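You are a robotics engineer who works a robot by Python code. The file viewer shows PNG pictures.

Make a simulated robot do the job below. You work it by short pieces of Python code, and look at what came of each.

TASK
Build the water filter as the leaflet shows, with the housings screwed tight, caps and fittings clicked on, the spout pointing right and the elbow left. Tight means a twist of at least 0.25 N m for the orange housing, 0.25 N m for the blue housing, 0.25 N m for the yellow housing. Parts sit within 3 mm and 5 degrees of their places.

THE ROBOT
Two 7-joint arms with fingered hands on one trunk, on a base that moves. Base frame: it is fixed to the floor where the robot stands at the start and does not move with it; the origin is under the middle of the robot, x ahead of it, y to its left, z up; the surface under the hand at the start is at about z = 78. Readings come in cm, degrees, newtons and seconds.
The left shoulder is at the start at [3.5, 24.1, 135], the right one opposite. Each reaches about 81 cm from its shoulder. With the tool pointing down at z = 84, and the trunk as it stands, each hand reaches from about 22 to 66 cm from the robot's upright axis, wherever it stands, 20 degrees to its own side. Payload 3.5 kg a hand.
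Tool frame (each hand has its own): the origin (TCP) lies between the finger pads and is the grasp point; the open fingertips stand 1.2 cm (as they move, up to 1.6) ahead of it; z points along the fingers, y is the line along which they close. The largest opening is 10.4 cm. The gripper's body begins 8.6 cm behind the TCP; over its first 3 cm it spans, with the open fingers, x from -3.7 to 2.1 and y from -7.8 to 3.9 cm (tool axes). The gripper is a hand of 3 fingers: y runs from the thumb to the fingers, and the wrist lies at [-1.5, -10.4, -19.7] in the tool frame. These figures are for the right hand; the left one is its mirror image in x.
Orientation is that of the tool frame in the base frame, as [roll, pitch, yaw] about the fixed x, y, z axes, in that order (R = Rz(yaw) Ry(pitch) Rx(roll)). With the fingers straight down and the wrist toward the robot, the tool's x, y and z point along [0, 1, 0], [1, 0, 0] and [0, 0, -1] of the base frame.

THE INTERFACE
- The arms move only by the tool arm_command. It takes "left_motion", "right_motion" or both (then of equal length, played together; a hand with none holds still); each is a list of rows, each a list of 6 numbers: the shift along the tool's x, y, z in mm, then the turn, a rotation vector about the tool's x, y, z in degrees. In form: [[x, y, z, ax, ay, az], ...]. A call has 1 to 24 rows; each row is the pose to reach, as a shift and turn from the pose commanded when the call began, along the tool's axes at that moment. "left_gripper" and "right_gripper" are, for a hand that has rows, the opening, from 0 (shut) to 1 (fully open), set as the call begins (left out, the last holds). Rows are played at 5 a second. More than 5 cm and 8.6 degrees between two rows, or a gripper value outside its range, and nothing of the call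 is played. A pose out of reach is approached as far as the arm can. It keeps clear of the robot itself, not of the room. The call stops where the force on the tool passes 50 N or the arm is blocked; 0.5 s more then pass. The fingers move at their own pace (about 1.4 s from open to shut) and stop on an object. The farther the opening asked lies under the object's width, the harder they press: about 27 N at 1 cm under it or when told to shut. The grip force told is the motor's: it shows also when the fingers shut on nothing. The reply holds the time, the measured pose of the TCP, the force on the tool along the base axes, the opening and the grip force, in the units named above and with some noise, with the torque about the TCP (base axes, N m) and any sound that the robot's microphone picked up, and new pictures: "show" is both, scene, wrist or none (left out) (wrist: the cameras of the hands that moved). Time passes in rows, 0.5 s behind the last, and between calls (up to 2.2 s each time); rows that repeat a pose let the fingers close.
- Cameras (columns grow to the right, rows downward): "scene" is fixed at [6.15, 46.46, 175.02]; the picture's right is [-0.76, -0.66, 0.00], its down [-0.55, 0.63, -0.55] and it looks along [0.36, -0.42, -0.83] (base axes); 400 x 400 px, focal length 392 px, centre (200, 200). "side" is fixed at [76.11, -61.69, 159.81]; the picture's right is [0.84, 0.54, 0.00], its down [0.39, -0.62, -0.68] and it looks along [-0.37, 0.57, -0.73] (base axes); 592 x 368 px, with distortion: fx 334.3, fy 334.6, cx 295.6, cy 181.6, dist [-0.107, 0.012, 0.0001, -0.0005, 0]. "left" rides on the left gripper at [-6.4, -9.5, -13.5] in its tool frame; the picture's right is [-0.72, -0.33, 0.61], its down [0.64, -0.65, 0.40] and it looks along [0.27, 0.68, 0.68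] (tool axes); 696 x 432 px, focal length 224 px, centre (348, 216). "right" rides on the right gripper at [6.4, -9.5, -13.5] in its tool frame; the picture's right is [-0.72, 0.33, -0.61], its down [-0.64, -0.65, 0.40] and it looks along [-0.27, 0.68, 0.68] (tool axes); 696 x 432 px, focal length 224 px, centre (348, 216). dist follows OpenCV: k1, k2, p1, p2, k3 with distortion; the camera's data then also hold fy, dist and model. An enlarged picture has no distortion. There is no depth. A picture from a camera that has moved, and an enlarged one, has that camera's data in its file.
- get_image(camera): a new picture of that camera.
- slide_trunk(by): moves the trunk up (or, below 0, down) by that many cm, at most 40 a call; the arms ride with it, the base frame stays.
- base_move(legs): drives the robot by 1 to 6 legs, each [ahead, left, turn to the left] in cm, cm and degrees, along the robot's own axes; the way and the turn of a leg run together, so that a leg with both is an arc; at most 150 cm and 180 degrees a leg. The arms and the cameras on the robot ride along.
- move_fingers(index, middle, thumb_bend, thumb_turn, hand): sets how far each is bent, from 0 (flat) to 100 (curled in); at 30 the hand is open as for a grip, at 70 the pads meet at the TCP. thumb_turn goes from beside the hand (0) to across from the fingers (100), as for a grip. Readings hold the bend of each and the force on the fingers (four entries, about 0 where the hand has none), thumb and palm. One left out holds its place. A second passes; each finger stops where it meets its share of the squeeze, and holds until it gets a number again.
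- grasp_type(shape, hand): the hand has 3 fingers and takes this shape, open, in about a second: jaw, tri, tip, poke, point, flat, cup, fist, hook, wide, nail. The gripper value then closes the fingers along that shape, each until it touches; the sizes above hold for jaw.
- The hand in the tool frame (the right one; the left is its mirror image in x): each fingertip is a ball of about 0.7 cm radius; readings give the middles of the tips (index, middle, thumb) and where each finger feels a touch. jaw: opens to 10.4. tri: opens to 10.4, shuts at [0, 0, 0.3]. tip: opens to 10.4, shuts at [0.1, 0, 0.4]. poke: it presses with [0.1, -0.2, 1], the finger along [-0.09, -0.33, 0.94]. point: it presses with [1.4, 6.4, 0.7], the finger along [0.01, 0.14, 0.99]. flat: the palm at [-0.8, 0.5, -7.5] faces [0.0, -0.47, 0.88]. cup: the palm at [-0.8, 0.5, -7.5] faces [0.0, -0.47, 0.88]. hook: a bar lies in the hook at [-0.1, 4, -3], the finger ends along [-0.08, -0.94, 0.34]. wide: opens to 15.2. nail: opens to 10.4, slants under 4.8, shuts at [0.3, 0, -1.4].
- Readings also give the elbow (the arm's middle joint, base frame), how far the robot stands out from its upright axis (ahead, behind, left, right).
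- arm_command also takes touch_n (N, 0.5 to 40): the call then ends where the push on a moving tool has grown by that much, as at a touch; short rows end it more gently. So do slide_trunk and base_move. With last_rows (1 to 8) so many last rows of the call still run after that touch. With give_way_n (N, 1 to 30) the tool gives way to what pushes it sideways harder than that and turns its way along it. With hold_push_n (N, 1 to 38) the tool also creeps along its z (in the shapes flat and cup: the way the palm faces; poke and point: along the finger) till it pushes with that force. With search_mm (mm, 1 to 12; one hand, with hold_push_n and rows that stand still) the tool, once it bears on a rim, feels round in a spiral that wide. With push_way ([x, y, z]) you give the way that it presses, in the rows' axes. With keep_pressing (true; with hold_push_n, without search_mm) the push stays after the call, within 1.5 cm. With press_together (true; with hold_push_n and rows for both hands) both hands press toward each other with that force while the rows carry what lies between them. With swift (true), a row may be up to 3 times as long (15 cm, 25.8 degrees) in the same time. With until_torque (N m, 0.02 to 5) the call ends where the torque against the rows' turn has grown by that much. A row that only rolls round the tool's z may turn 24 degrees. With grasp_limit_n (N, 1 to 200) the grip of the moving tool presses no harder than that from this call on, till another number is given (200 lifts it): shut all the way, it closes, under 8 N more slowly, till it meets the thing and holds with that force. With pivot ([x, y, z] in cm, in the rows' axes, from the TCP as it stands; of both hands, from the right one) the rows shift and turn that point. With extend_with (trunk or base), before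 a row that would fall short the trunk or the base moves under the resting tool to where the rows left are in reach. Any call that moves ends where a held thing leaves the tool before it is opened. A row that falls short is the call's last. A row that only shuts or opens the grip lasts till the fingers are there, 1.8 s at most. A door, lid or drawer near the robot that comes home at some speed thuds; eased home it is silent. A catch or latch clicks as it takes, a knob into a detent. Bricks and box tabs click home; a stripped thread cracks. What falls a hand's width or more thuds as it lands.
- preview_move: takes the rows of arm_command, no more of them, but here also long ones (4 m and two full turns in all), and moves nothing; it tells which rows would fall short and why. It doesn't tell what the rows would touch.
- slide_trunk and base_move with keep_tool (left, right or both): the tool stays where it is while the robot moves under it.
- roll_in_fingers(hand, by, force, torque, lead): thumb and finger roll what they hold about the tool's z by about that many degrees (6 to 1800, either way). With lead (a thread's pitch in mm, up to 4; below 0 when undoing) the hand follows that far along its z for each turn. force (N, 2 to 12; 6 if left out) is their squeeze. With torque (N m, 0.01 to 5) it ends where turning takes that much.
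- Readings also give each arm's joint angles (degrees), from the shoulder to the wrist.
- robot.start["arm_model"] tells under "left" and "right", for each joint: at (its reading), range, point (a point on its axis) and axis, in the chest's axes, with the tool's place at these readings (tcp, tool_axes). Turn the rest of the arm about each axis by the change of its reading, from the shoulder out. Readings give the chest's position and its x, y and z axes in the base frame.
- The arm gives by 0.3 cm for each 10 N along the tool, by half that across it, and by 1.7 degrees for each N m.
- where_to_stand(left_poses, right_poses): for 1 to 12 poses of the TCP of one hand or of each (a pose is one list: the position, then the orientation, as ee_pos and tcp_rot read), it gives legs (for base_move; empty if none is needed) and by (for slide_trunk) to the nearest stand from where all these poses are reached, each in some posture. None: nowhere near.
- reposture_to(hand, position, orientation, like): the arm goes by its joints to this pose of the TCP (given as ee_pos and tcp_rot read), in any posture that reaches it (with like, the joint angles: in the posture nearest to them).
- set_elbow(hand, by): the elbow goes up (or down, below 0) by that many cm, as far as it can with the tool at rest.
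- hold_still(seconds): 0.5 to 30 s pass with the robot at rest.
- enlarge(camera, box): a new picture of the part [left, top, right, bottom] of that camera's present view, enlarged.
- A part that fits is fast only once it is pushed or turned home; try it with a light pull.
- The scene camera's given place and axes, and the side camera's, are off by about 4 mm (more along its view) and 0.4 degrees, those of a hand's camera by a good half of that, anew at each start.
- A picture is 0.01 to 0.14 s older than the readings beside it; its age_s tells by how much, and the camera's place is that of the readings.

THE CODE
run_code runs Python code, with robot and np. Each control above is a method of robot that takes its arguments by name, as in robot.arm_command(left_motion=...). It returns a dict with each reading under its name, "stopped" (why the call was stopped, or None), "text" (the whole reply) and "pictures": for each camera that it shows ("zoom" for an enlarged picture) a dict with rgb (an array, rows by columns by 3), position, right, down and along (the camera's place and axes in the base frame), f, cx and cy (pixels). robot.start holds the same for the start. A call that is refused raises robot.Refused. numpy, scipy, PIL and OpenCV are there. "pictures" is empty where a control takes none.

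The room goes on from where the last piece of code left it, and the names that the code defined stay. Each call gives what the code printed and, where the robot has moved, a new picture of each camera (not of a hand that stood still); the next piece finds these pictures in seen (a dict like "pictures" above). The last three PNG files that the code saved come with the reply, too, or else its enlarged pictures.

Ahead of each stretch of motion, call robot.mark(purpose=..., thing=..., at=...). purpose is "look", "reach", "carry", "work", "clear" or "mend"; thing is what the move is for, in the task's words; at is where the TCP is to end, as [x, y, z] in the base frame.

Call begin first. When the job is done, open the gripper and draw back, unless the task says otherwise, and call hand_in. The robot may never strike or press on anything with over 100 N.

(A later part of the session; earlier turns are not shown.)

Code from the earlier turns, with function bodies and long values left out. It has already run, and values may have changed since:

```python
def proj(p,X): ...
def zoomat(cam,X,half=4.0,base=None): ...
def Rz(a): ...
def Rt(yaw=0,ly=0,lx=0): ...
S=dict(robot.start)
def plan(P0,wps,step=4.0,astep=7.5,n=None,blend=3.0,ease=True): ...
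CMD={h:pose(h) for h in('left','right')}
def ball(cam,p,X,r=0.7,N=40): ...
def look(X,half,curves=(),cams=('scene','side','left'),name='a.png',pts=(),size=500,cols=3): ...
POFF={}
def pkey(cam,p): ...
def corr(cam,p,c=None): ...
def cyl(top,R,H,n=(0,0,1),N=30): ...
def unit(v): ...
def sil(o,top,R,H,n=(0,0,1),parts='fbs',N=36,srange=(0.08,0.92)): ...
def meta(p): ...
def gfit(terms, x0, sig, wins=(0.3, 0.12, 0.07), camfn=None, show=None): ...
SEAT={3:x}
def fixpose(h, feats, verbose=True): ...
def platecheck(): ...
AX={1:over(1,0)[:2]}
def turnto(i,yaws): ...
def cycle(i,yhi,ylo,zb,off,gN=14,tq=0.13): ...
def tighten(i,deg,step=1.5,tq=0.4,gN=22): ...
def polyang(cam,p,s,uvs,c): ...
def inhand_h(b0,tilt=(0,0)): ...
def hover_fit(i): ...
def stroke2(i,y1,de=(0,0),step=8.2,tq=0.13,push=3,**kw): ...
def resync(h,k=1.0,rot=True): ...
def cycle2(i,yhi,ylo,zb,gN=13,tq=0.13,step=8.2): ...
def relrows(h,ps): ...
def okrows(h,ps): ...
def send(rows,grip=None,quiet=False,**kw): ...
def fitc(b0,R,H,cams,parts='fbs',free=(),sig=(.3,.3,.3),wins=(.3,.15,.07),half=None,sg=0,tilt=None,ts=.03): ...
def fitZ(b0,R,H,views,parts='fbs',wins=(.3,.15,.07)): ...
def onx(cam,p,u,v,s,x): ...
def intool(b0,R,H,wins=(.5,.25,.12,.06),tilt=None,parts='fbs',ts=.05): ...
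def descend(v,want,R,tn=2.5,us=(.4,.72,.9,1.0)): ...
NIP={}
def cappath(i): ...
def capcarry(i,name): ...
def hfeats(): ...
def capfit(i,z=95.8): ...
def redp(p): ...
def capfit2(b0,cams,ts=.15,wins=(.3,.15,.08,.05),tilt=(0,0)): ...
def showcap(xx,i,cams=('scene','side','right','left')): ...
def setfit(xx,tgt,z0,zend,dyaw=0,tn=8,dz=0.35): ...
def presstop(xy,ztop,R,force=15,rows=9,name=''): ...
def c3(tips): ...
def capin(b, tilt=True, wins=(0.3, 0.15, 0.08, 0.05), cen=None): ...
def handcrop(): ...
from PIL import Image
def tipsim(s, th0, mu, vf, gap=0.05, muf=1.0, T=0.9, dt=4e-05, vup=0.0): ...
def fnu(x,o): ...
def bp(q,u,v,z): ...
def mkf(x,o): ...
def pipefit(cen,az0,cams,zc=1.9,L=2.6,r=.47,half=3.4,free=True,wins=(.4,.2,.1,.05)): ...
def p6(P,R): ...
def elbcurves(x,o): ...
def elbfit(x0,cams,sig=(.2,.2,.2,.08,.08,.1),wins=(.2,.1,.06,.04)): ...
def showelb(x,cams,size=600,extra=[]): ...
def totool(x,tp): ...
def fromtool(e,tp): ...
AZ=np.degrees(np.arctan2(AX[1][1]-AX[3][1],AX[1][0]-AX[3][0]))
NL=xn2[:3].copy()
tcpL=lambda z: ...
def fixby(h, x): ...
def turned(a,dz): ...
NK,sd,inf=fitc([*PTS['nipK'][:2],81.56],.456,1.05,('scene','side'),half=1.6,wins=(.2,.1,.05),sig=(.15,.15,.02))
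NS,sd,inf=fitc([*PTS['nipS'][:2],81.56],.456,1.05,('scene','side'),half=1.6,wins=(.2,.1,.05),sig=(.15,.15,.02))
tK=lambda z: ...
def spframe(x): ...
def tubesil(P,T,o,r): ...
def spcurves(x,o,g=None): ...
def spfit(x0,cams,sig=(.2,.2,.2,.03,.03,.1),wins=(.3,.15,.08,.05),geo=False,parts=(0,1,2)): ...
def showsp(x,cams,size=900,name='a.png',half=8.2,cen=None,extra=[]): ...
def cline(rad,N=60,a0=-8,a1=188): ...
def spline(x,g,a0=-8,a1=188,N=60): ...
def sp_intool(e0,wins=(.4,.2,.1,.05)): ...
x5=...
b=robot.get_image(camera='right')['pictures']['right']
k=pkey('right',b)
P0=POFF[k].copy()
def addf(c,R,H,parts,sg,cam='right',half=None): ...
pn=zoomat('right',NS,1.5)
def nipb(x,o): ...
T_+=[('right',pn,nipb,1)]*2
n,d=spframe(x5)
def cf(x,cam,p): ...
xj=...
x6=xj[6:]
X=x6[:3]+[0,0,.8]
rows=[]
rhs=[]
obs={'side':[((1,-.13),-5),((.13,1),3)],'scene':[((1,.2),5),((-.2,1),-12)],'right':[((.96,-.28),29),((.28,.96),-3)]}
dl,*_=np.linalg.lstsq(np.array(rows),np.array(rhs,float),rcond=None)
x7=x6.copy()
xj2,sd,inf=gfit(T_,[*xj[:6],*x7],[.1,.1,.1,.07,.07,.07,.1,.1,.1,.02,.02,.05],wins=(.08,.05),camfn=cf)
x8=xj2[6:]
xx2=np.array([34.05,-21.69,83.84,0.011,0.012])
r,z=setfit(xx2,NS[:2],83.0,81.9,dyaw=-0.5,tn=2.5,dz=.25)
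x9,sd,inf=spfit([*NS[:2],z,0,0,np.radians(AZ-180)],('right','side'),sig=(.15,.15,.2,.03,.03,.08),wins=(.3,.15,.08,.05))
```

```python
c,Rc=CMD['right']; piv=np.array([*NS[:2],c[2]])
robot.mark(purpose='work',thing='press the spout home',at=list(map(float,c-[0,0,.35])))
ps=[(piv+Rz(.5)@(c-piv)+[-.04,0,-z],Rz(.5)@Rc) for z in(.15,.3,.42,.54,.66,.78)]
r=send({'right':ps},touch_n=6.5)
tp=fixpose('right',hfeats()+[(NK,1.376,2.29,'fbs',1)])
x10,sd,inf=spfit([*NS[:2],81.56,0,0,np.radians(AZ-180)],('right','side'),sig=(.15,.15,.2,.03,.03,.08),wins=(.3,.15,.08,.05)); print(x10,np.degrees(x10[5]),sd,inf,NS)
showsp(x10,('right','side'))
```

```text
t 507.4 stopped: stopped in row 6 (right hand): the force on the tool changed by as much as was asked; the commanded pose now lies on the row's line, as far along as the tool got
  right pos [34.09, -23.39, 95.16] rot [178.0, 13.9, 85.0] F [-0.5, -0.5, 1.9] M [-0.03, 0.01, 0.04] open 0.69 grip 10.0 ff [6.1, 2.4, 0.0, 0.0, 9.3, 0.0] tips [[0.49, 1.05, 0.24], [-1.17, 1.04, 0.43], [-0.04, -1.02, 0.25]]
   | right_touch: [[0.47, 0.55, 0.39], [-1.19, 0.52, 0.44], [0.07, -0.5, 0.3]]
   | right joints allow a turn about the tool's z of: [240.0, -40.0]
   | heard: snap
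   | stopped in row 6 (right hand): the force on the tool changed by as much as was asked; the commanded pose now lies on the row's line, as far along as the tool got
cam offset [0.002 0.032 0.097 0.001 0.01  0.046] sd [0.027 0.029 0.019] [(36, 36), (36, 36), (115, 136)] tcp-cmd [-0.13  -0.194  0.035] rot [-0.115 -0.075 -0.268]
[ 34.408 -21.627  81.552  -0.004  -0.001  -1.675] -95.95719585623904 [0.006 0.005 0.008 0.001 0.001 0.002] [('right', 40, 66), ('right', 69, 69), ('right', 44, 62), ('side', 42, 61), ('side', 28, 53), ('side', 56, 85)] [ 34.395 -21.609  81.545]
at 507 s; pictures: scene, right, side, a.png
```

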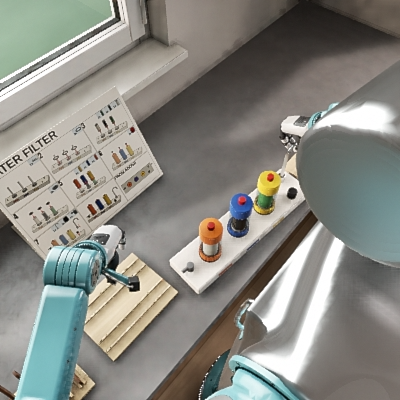

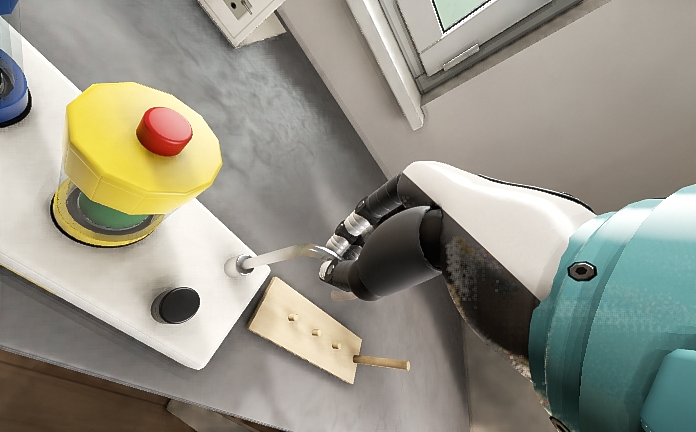

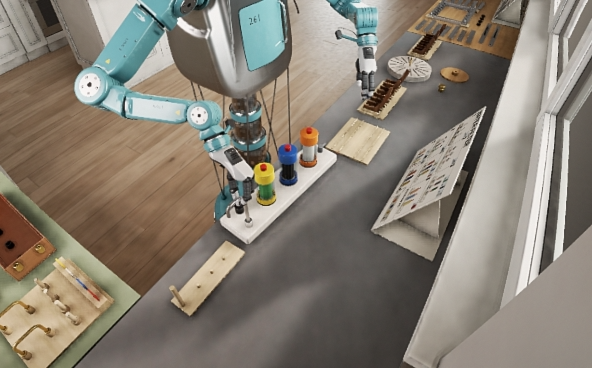

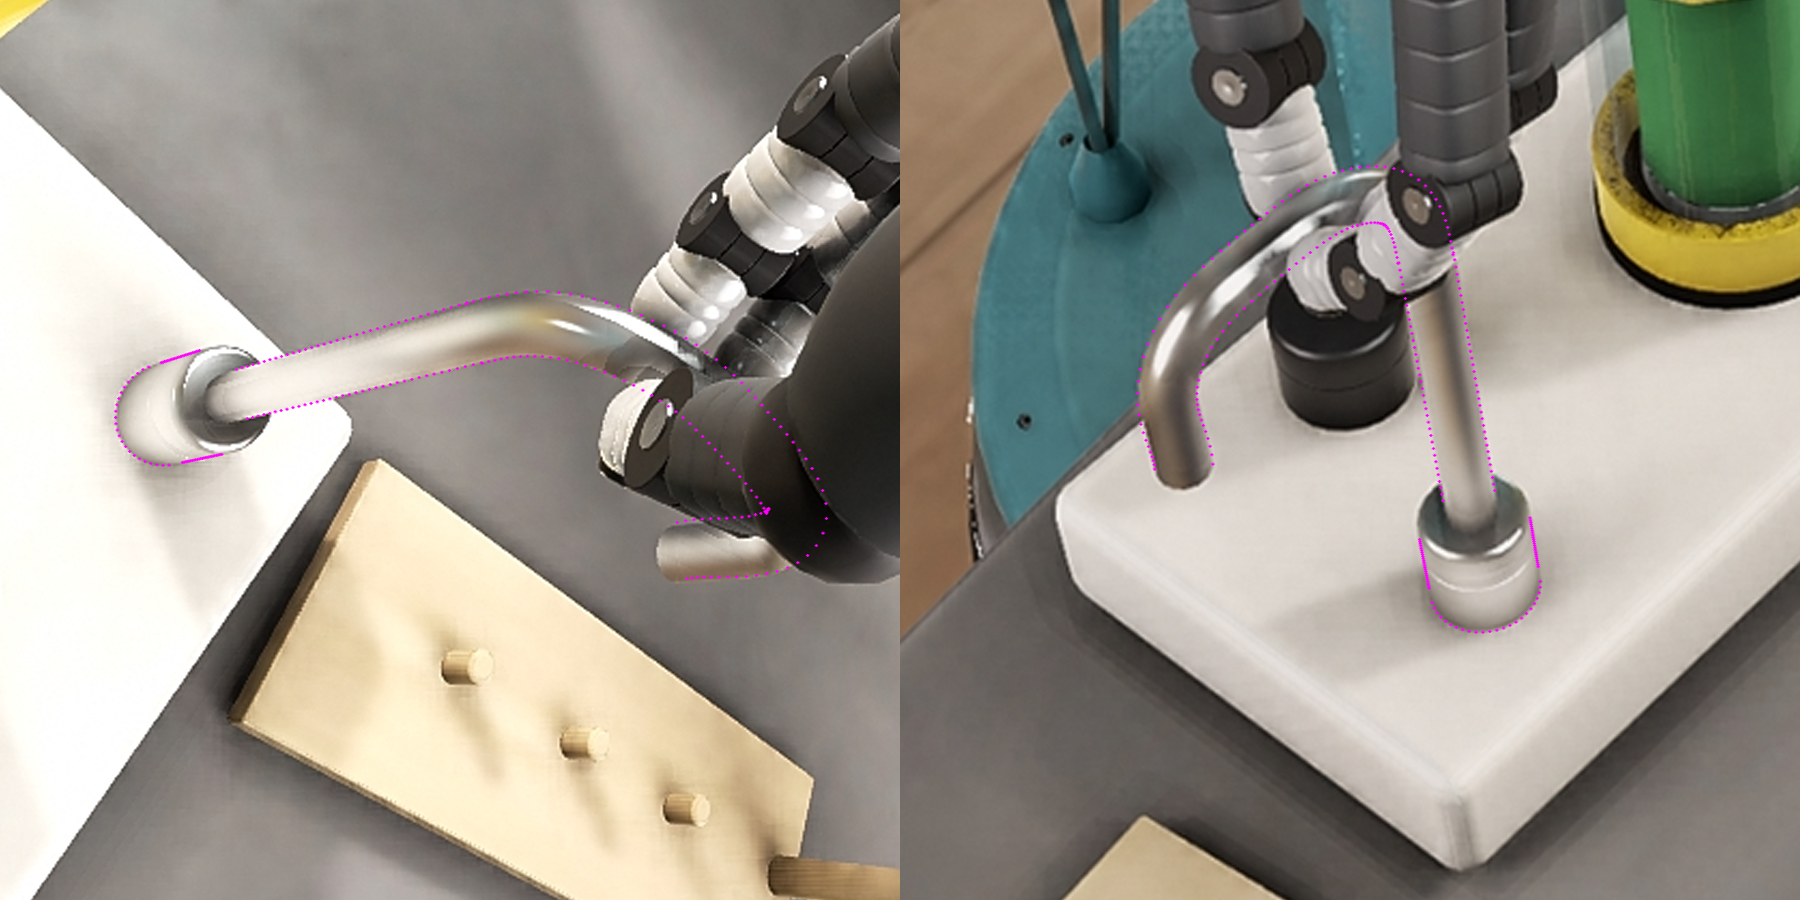

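```python
c,Rc=CMD['right']
robot.mark(purpose='work',thing='check the spout with a light pull',at=list(map(float,c+[0,0,.3])))
r=send({'right':[(c+[0,0,z],Rc) for z in(.15,.32,.32,.32)]})
x11,sd,inf=spfit(x10,('side',),sig=(.03,.03,.3,.01,.01,.03),wins=(.3,.15,.08,.05)); print(x11,np.degrees(x11[5]),sd,inf)
if x11[2]<81.68:
    c,Rc=CMD['right']; end=np.array([38,-32,108.])
    ps=[(c,Rc)]+plan(CMD['right'],[(c+[0,0.8,6],Rc,4),(end,Rt(0))],step=4.0); assert okrows('right',ps)
    robot.mark(purpose='clear',thing='spout',at=list(map(float,end)))
    send({'right':ps},{'right':0.7},grasp_limit_n=200)
    look(np.array([33.8,-2,87]),27,[],cams=('side','scene'),size=950)
```

```text
t 508.3 stopped: None
  right pos [34.13, -23.34, 95.11] rot [178.1, 13.9, 85.1] F [-0.4, 1.3, -3.7] M [0.0, -0.03, -0.02] open 0.69 grip 9.9 ff [5.2, 2.3, 0.0, 0.0, 7.4, 0.0] tips [[0.6, 1.07, 0.43], [-1.07, 1.11, 0.41], [0.04, -1.02, 0.31]]
   | left_mean force: [-0.17, 0.22, -0.18]
   | right_mean force: [-0.45, 1.5, -3.88]
   | right_touch: [[0.52, 0.65, 0.34], [-1.13, 0.47, 0.4], [0.04, -0.36, 0.32]]
   | right joints allow a turn about the tool's z of: [240.0, -50.0]
[ 34.406 -21.625  81.56   -0.002  -0.     -1.677] -96.08157239088318 [0.022 0.021 0.043 0.001 0.001 0.003] [('side', 41, 60), ('side', 34, 56), ('side', 52, 84)]
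t 512.0 stopped: None
  right pos [37.88, -32.22, 108.02] rot [-179.8, -0.5, 89.7] F [0.1, 0.0, 0.5] M [-0.03, 0.01, 0.0] open 7.32 grip 0.2 ff [0.0, 0.0, 0.1, 0.1, 0.0, 0.1] tips [[0.57, 4.33, 0.47], [-1.12, 4.29, 0.42], [0.01, -4.43, 0.24]]
   | right joints allow a turn about the tool's z of: [60.0, -50.0]
at 512 s; pictures: scene, right, side, a.png
```

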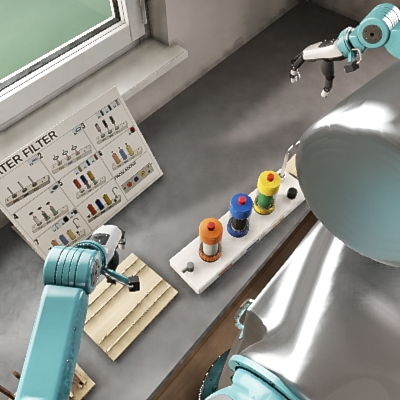

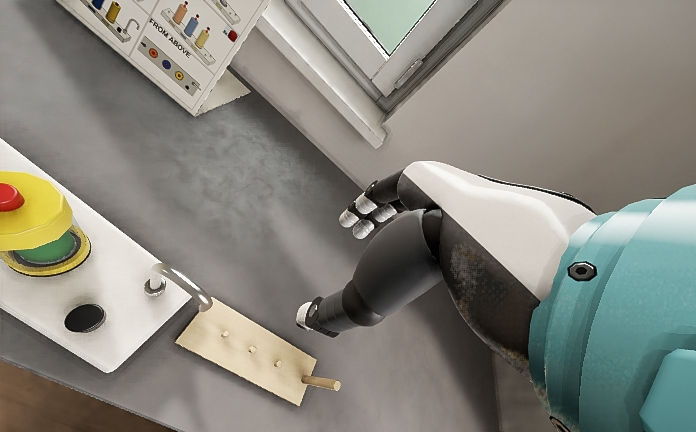

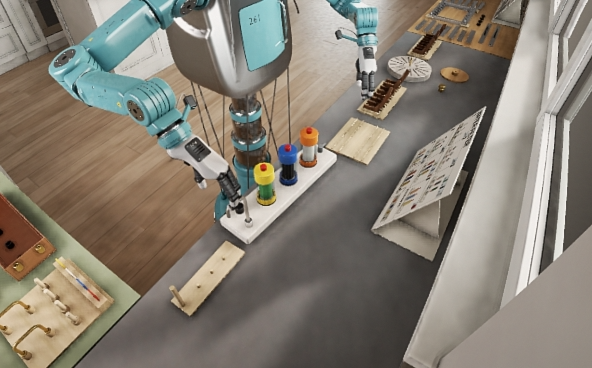

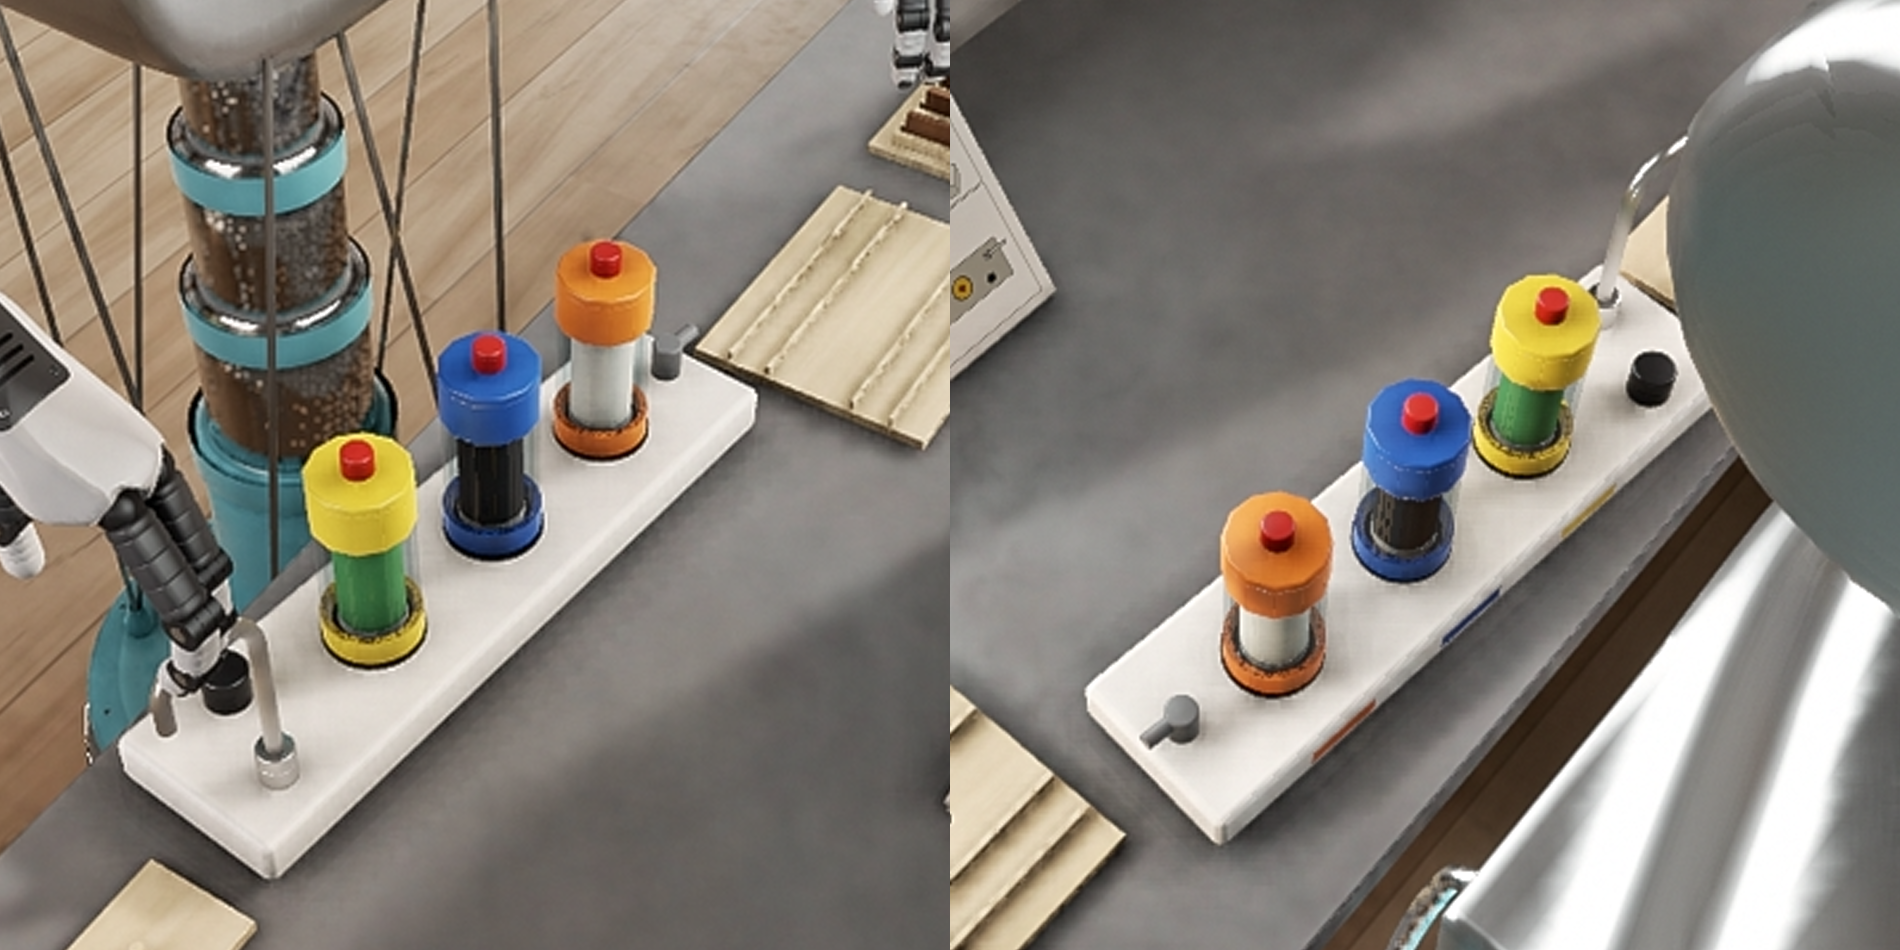

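```python
for i in(1,2,3):
    x,sd,inf=capfit2([*NIP[i][:2],94.27],('scene','side'),ts=.03); print('cap',i,'off',np.round(x[:3]-NIP[i],2),'tilt',np.round(np.degrees(x[3:]),1),inf)
x,sd,inf=elbfit([*NL[:2],81.56,0,0,np.radians(82)],('scene','side'),wins=(.2,.1,.05,.04)); print('elbow off',np.round(x[:3]-NL,2),np.round(np.degrees(x[3:]),1),'plate',AZ,inf)
x,sd,inf=fitc([*NK[:2],81.56],1.376,2.29,('side','scene'),wins=(.2,.1,.05),sg=1,tilt=(0,0),ts=.03); print('knob off',np.round(x[:3]-NK,2),np.round(np.degrees(x[3:]),1),inf)
tp=fixpose('right',hfeats()+[(NK,1.376,2.29,'fbs',1)])
x,sd,inf=spfit(x10,('right','side'),sig=(.1,.1,.1,.02,.02,.05),wins=(.25,.12,.06)); print('spout off',np.round(x[:3]-NS,2),np.round(np.degrees(x[3:]),1),'plate',AZ-180,inf)
platecheck()
z1=robot.enlarge(camera='scene',box=[0,85,175,260])['pictures']['zoom']['rgb']
z2=robot.enlarge(camera='right',box=[125,10,235,110])['pictures']['zoom']['rgb']
z3=robot.enlarge(camera='scene',box=[55,150,165,260])['pictures']['zoom']['rgb']
ims=[Image.fromarray(np.asarray(z).astype(np.uint8)) for z in(z3,z2)]; ims=[im.resize((int(im.width*750/im.height),750),Image.LANCZOS) for im in ims]
Image.fromarray(np.hstack([np.asarray(i) for i in ims])).save('a.png')
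print(S['left_opening'],S['right_opening'],S['left_ee_pos'],S['right_ee_pos'])
```

```text
cap 1 off [-0.01 -0.02  0.07] tilt [ 0.7 -0.1] [('scene', 93, 96), ('side', 59, 96)]
cap 2 off [ 0.   -0.01  0.1 ] tilt [-0.4  0.2] [('scene', 70, 96), ('side', 61, 96)]
cap 3 off [-0.06 -0.05  0.09] tilt [3.4 2.8] [('scene', 40, 77), ('side', 53, 82)]
elbow off [-0.02  0.   -0.01] [ 0.7  0.  81.6] plate 83.85317940652537 [('scene', 52, 79), ('scene', 60, 60), ('side', 70, 96), ('side', 25, 57)]
knob off [ 0.01 -0.03  0.  ] [-0.6  1. ] [('side', 38, 63), ('scene', 80, 80)]
cam offset [-0.084  0.014  0.012  0.068 -0.079 -0.032] sd [0.041 0.039 0.034] [(36, 36), (36, 36), (127, 141)] tcp-cmd [-0.108 -0.376 -0.052] rot [ 0.475  0.122 -0.411]
spout off [ 0.    0.01 -0.03] [ -0.   -0.2 -96.9] plate -96.14682059347463 [('right', 41, 70), ('right', 53, 59), ('right', 73, 95), ('side', 43, 62), ('side', 41, 58), ('side', 36, 81)]
ring shifts [(array([-0.02, -0.02]), [36, 30]), (array([ 0.  , -0.01]), [34, 36])]
6.27 7.32 [42.1, 31.88, 100.73] [37.88, -32.22, 108.02]
at 512 s; pictures: a.png
```

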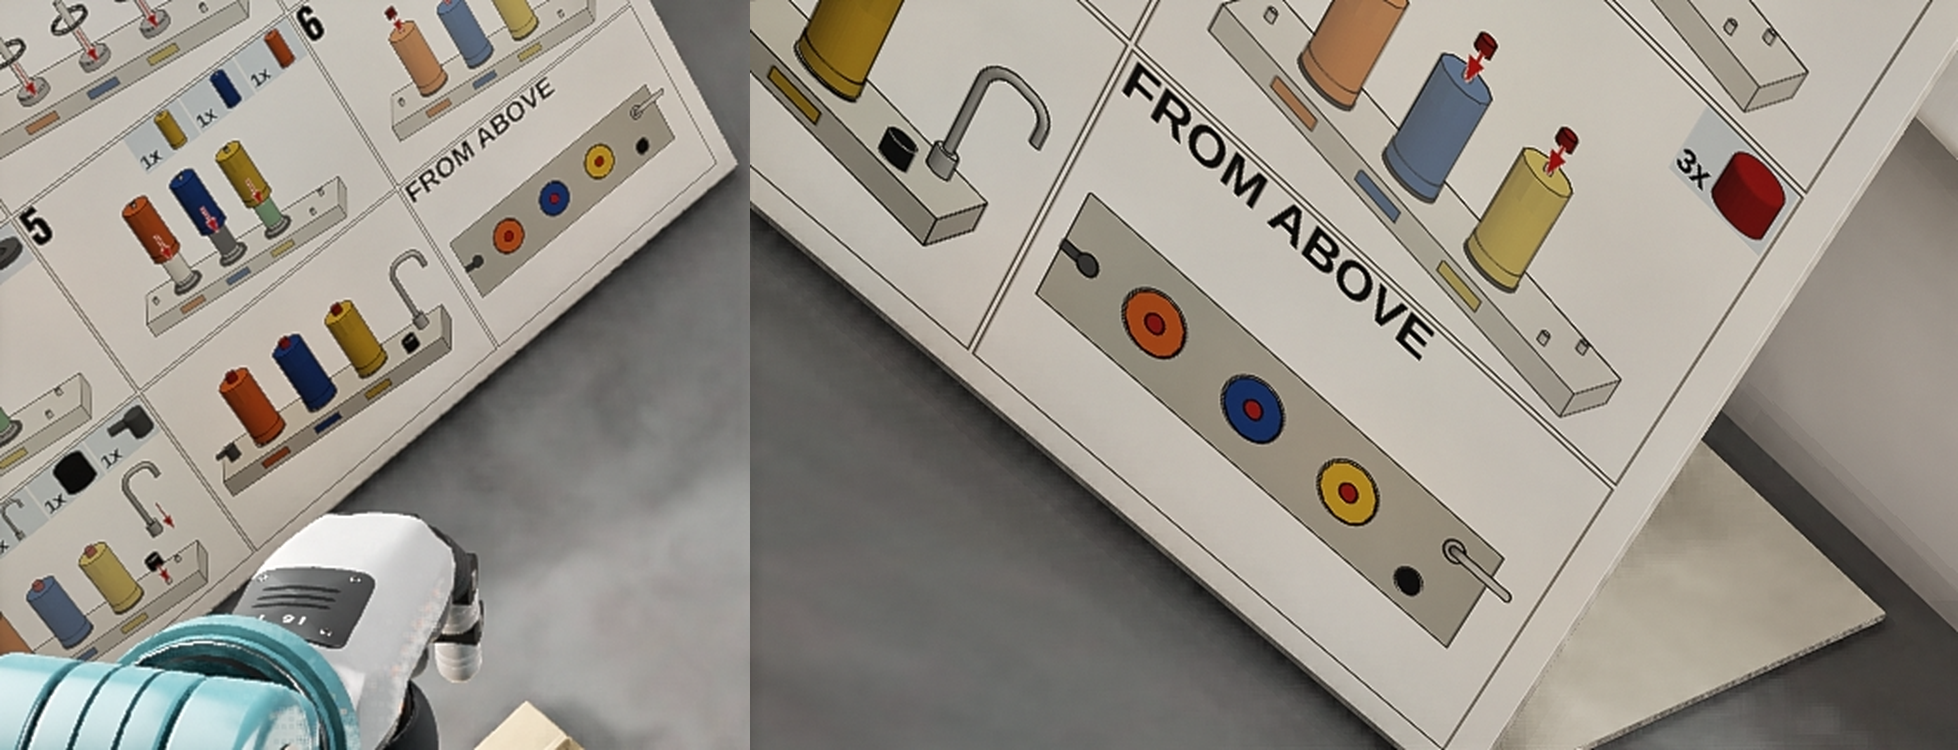

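```python
def redy(p):
    a=np.asarray(p['rgb']).astype(float); m=np.clip((a[...,0]-a[...,1])/(a[...,0]+8),0,0.8)
    q=dict(meta(p)); q['rgb']=np.repeat((m*300)[...,None],3,2); return q
b0=np.array([*NIP[3][:2],94.33]); VV={c:zoomat(c,b0+[0,0,.6],1.8) for c in('scene','side')}
x,sd,inf=gfit([(c,redy(VV[c]),mkf,-1) for c in VV],[*b0,0,0],[.2,.2,.2,.1,.1],wins=(.15,.08,.05)); print(np.round(x[:3]-NIP[3],2),np.degrees(x[3:]),np.degrees(sd[3:]),inf)
look(b0+[0,0,.6],1.8,cyl(b0+[0,0,1.25],.895,1.25,N=40),cams=('scene','side'),size=800)
```

```text
[ 0.   -0.02  0.09] [-1.503  1.403] [0.766 1.144] [('scene', 84, 116), ('side', 85, 120)]
at 512 s; pictures: a.png
```

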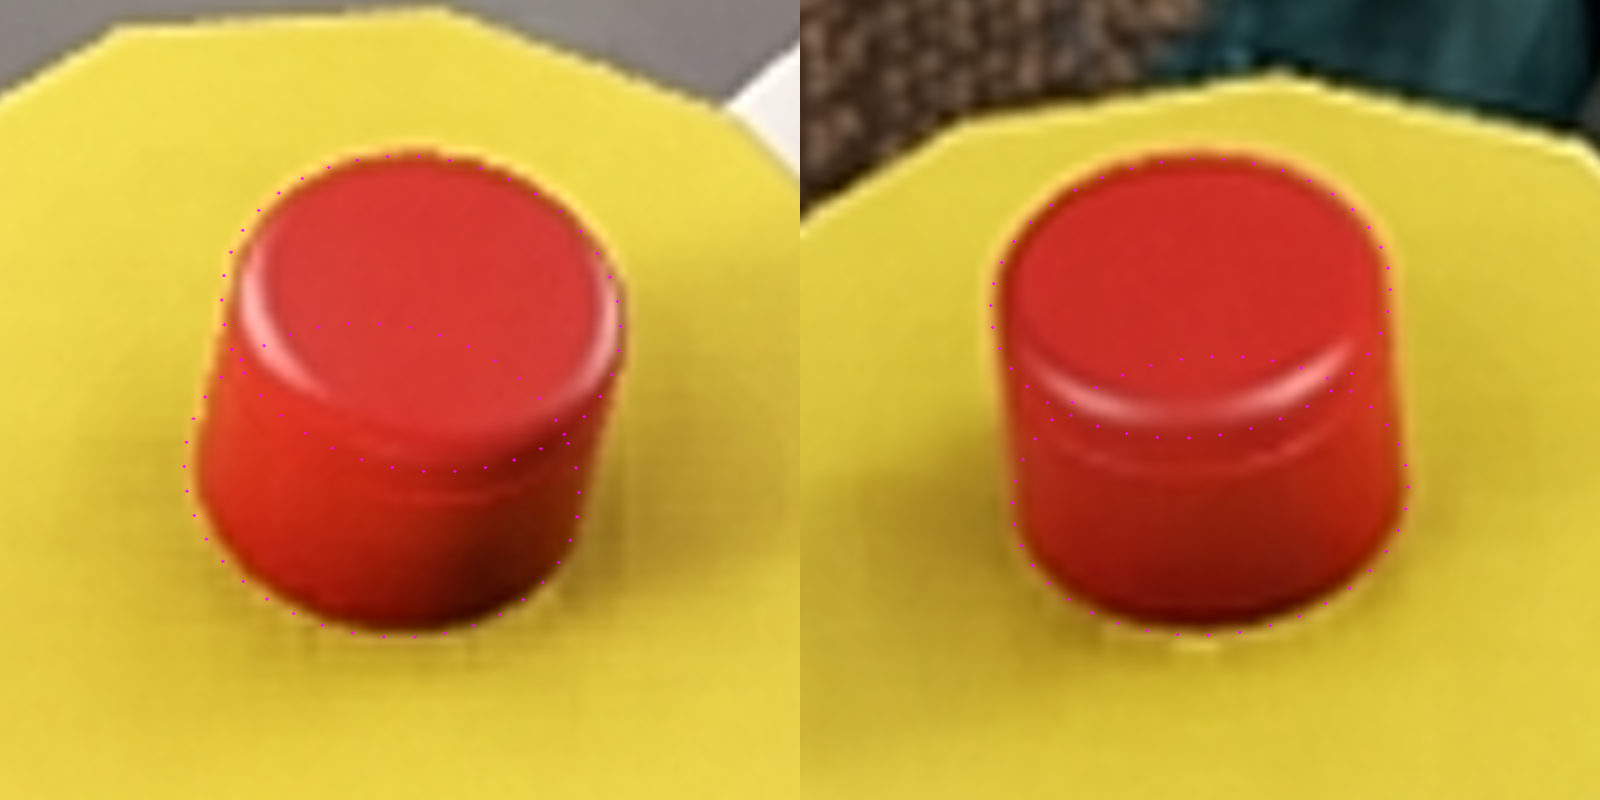

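Request:
hand_in()

```text
Handed in.
```

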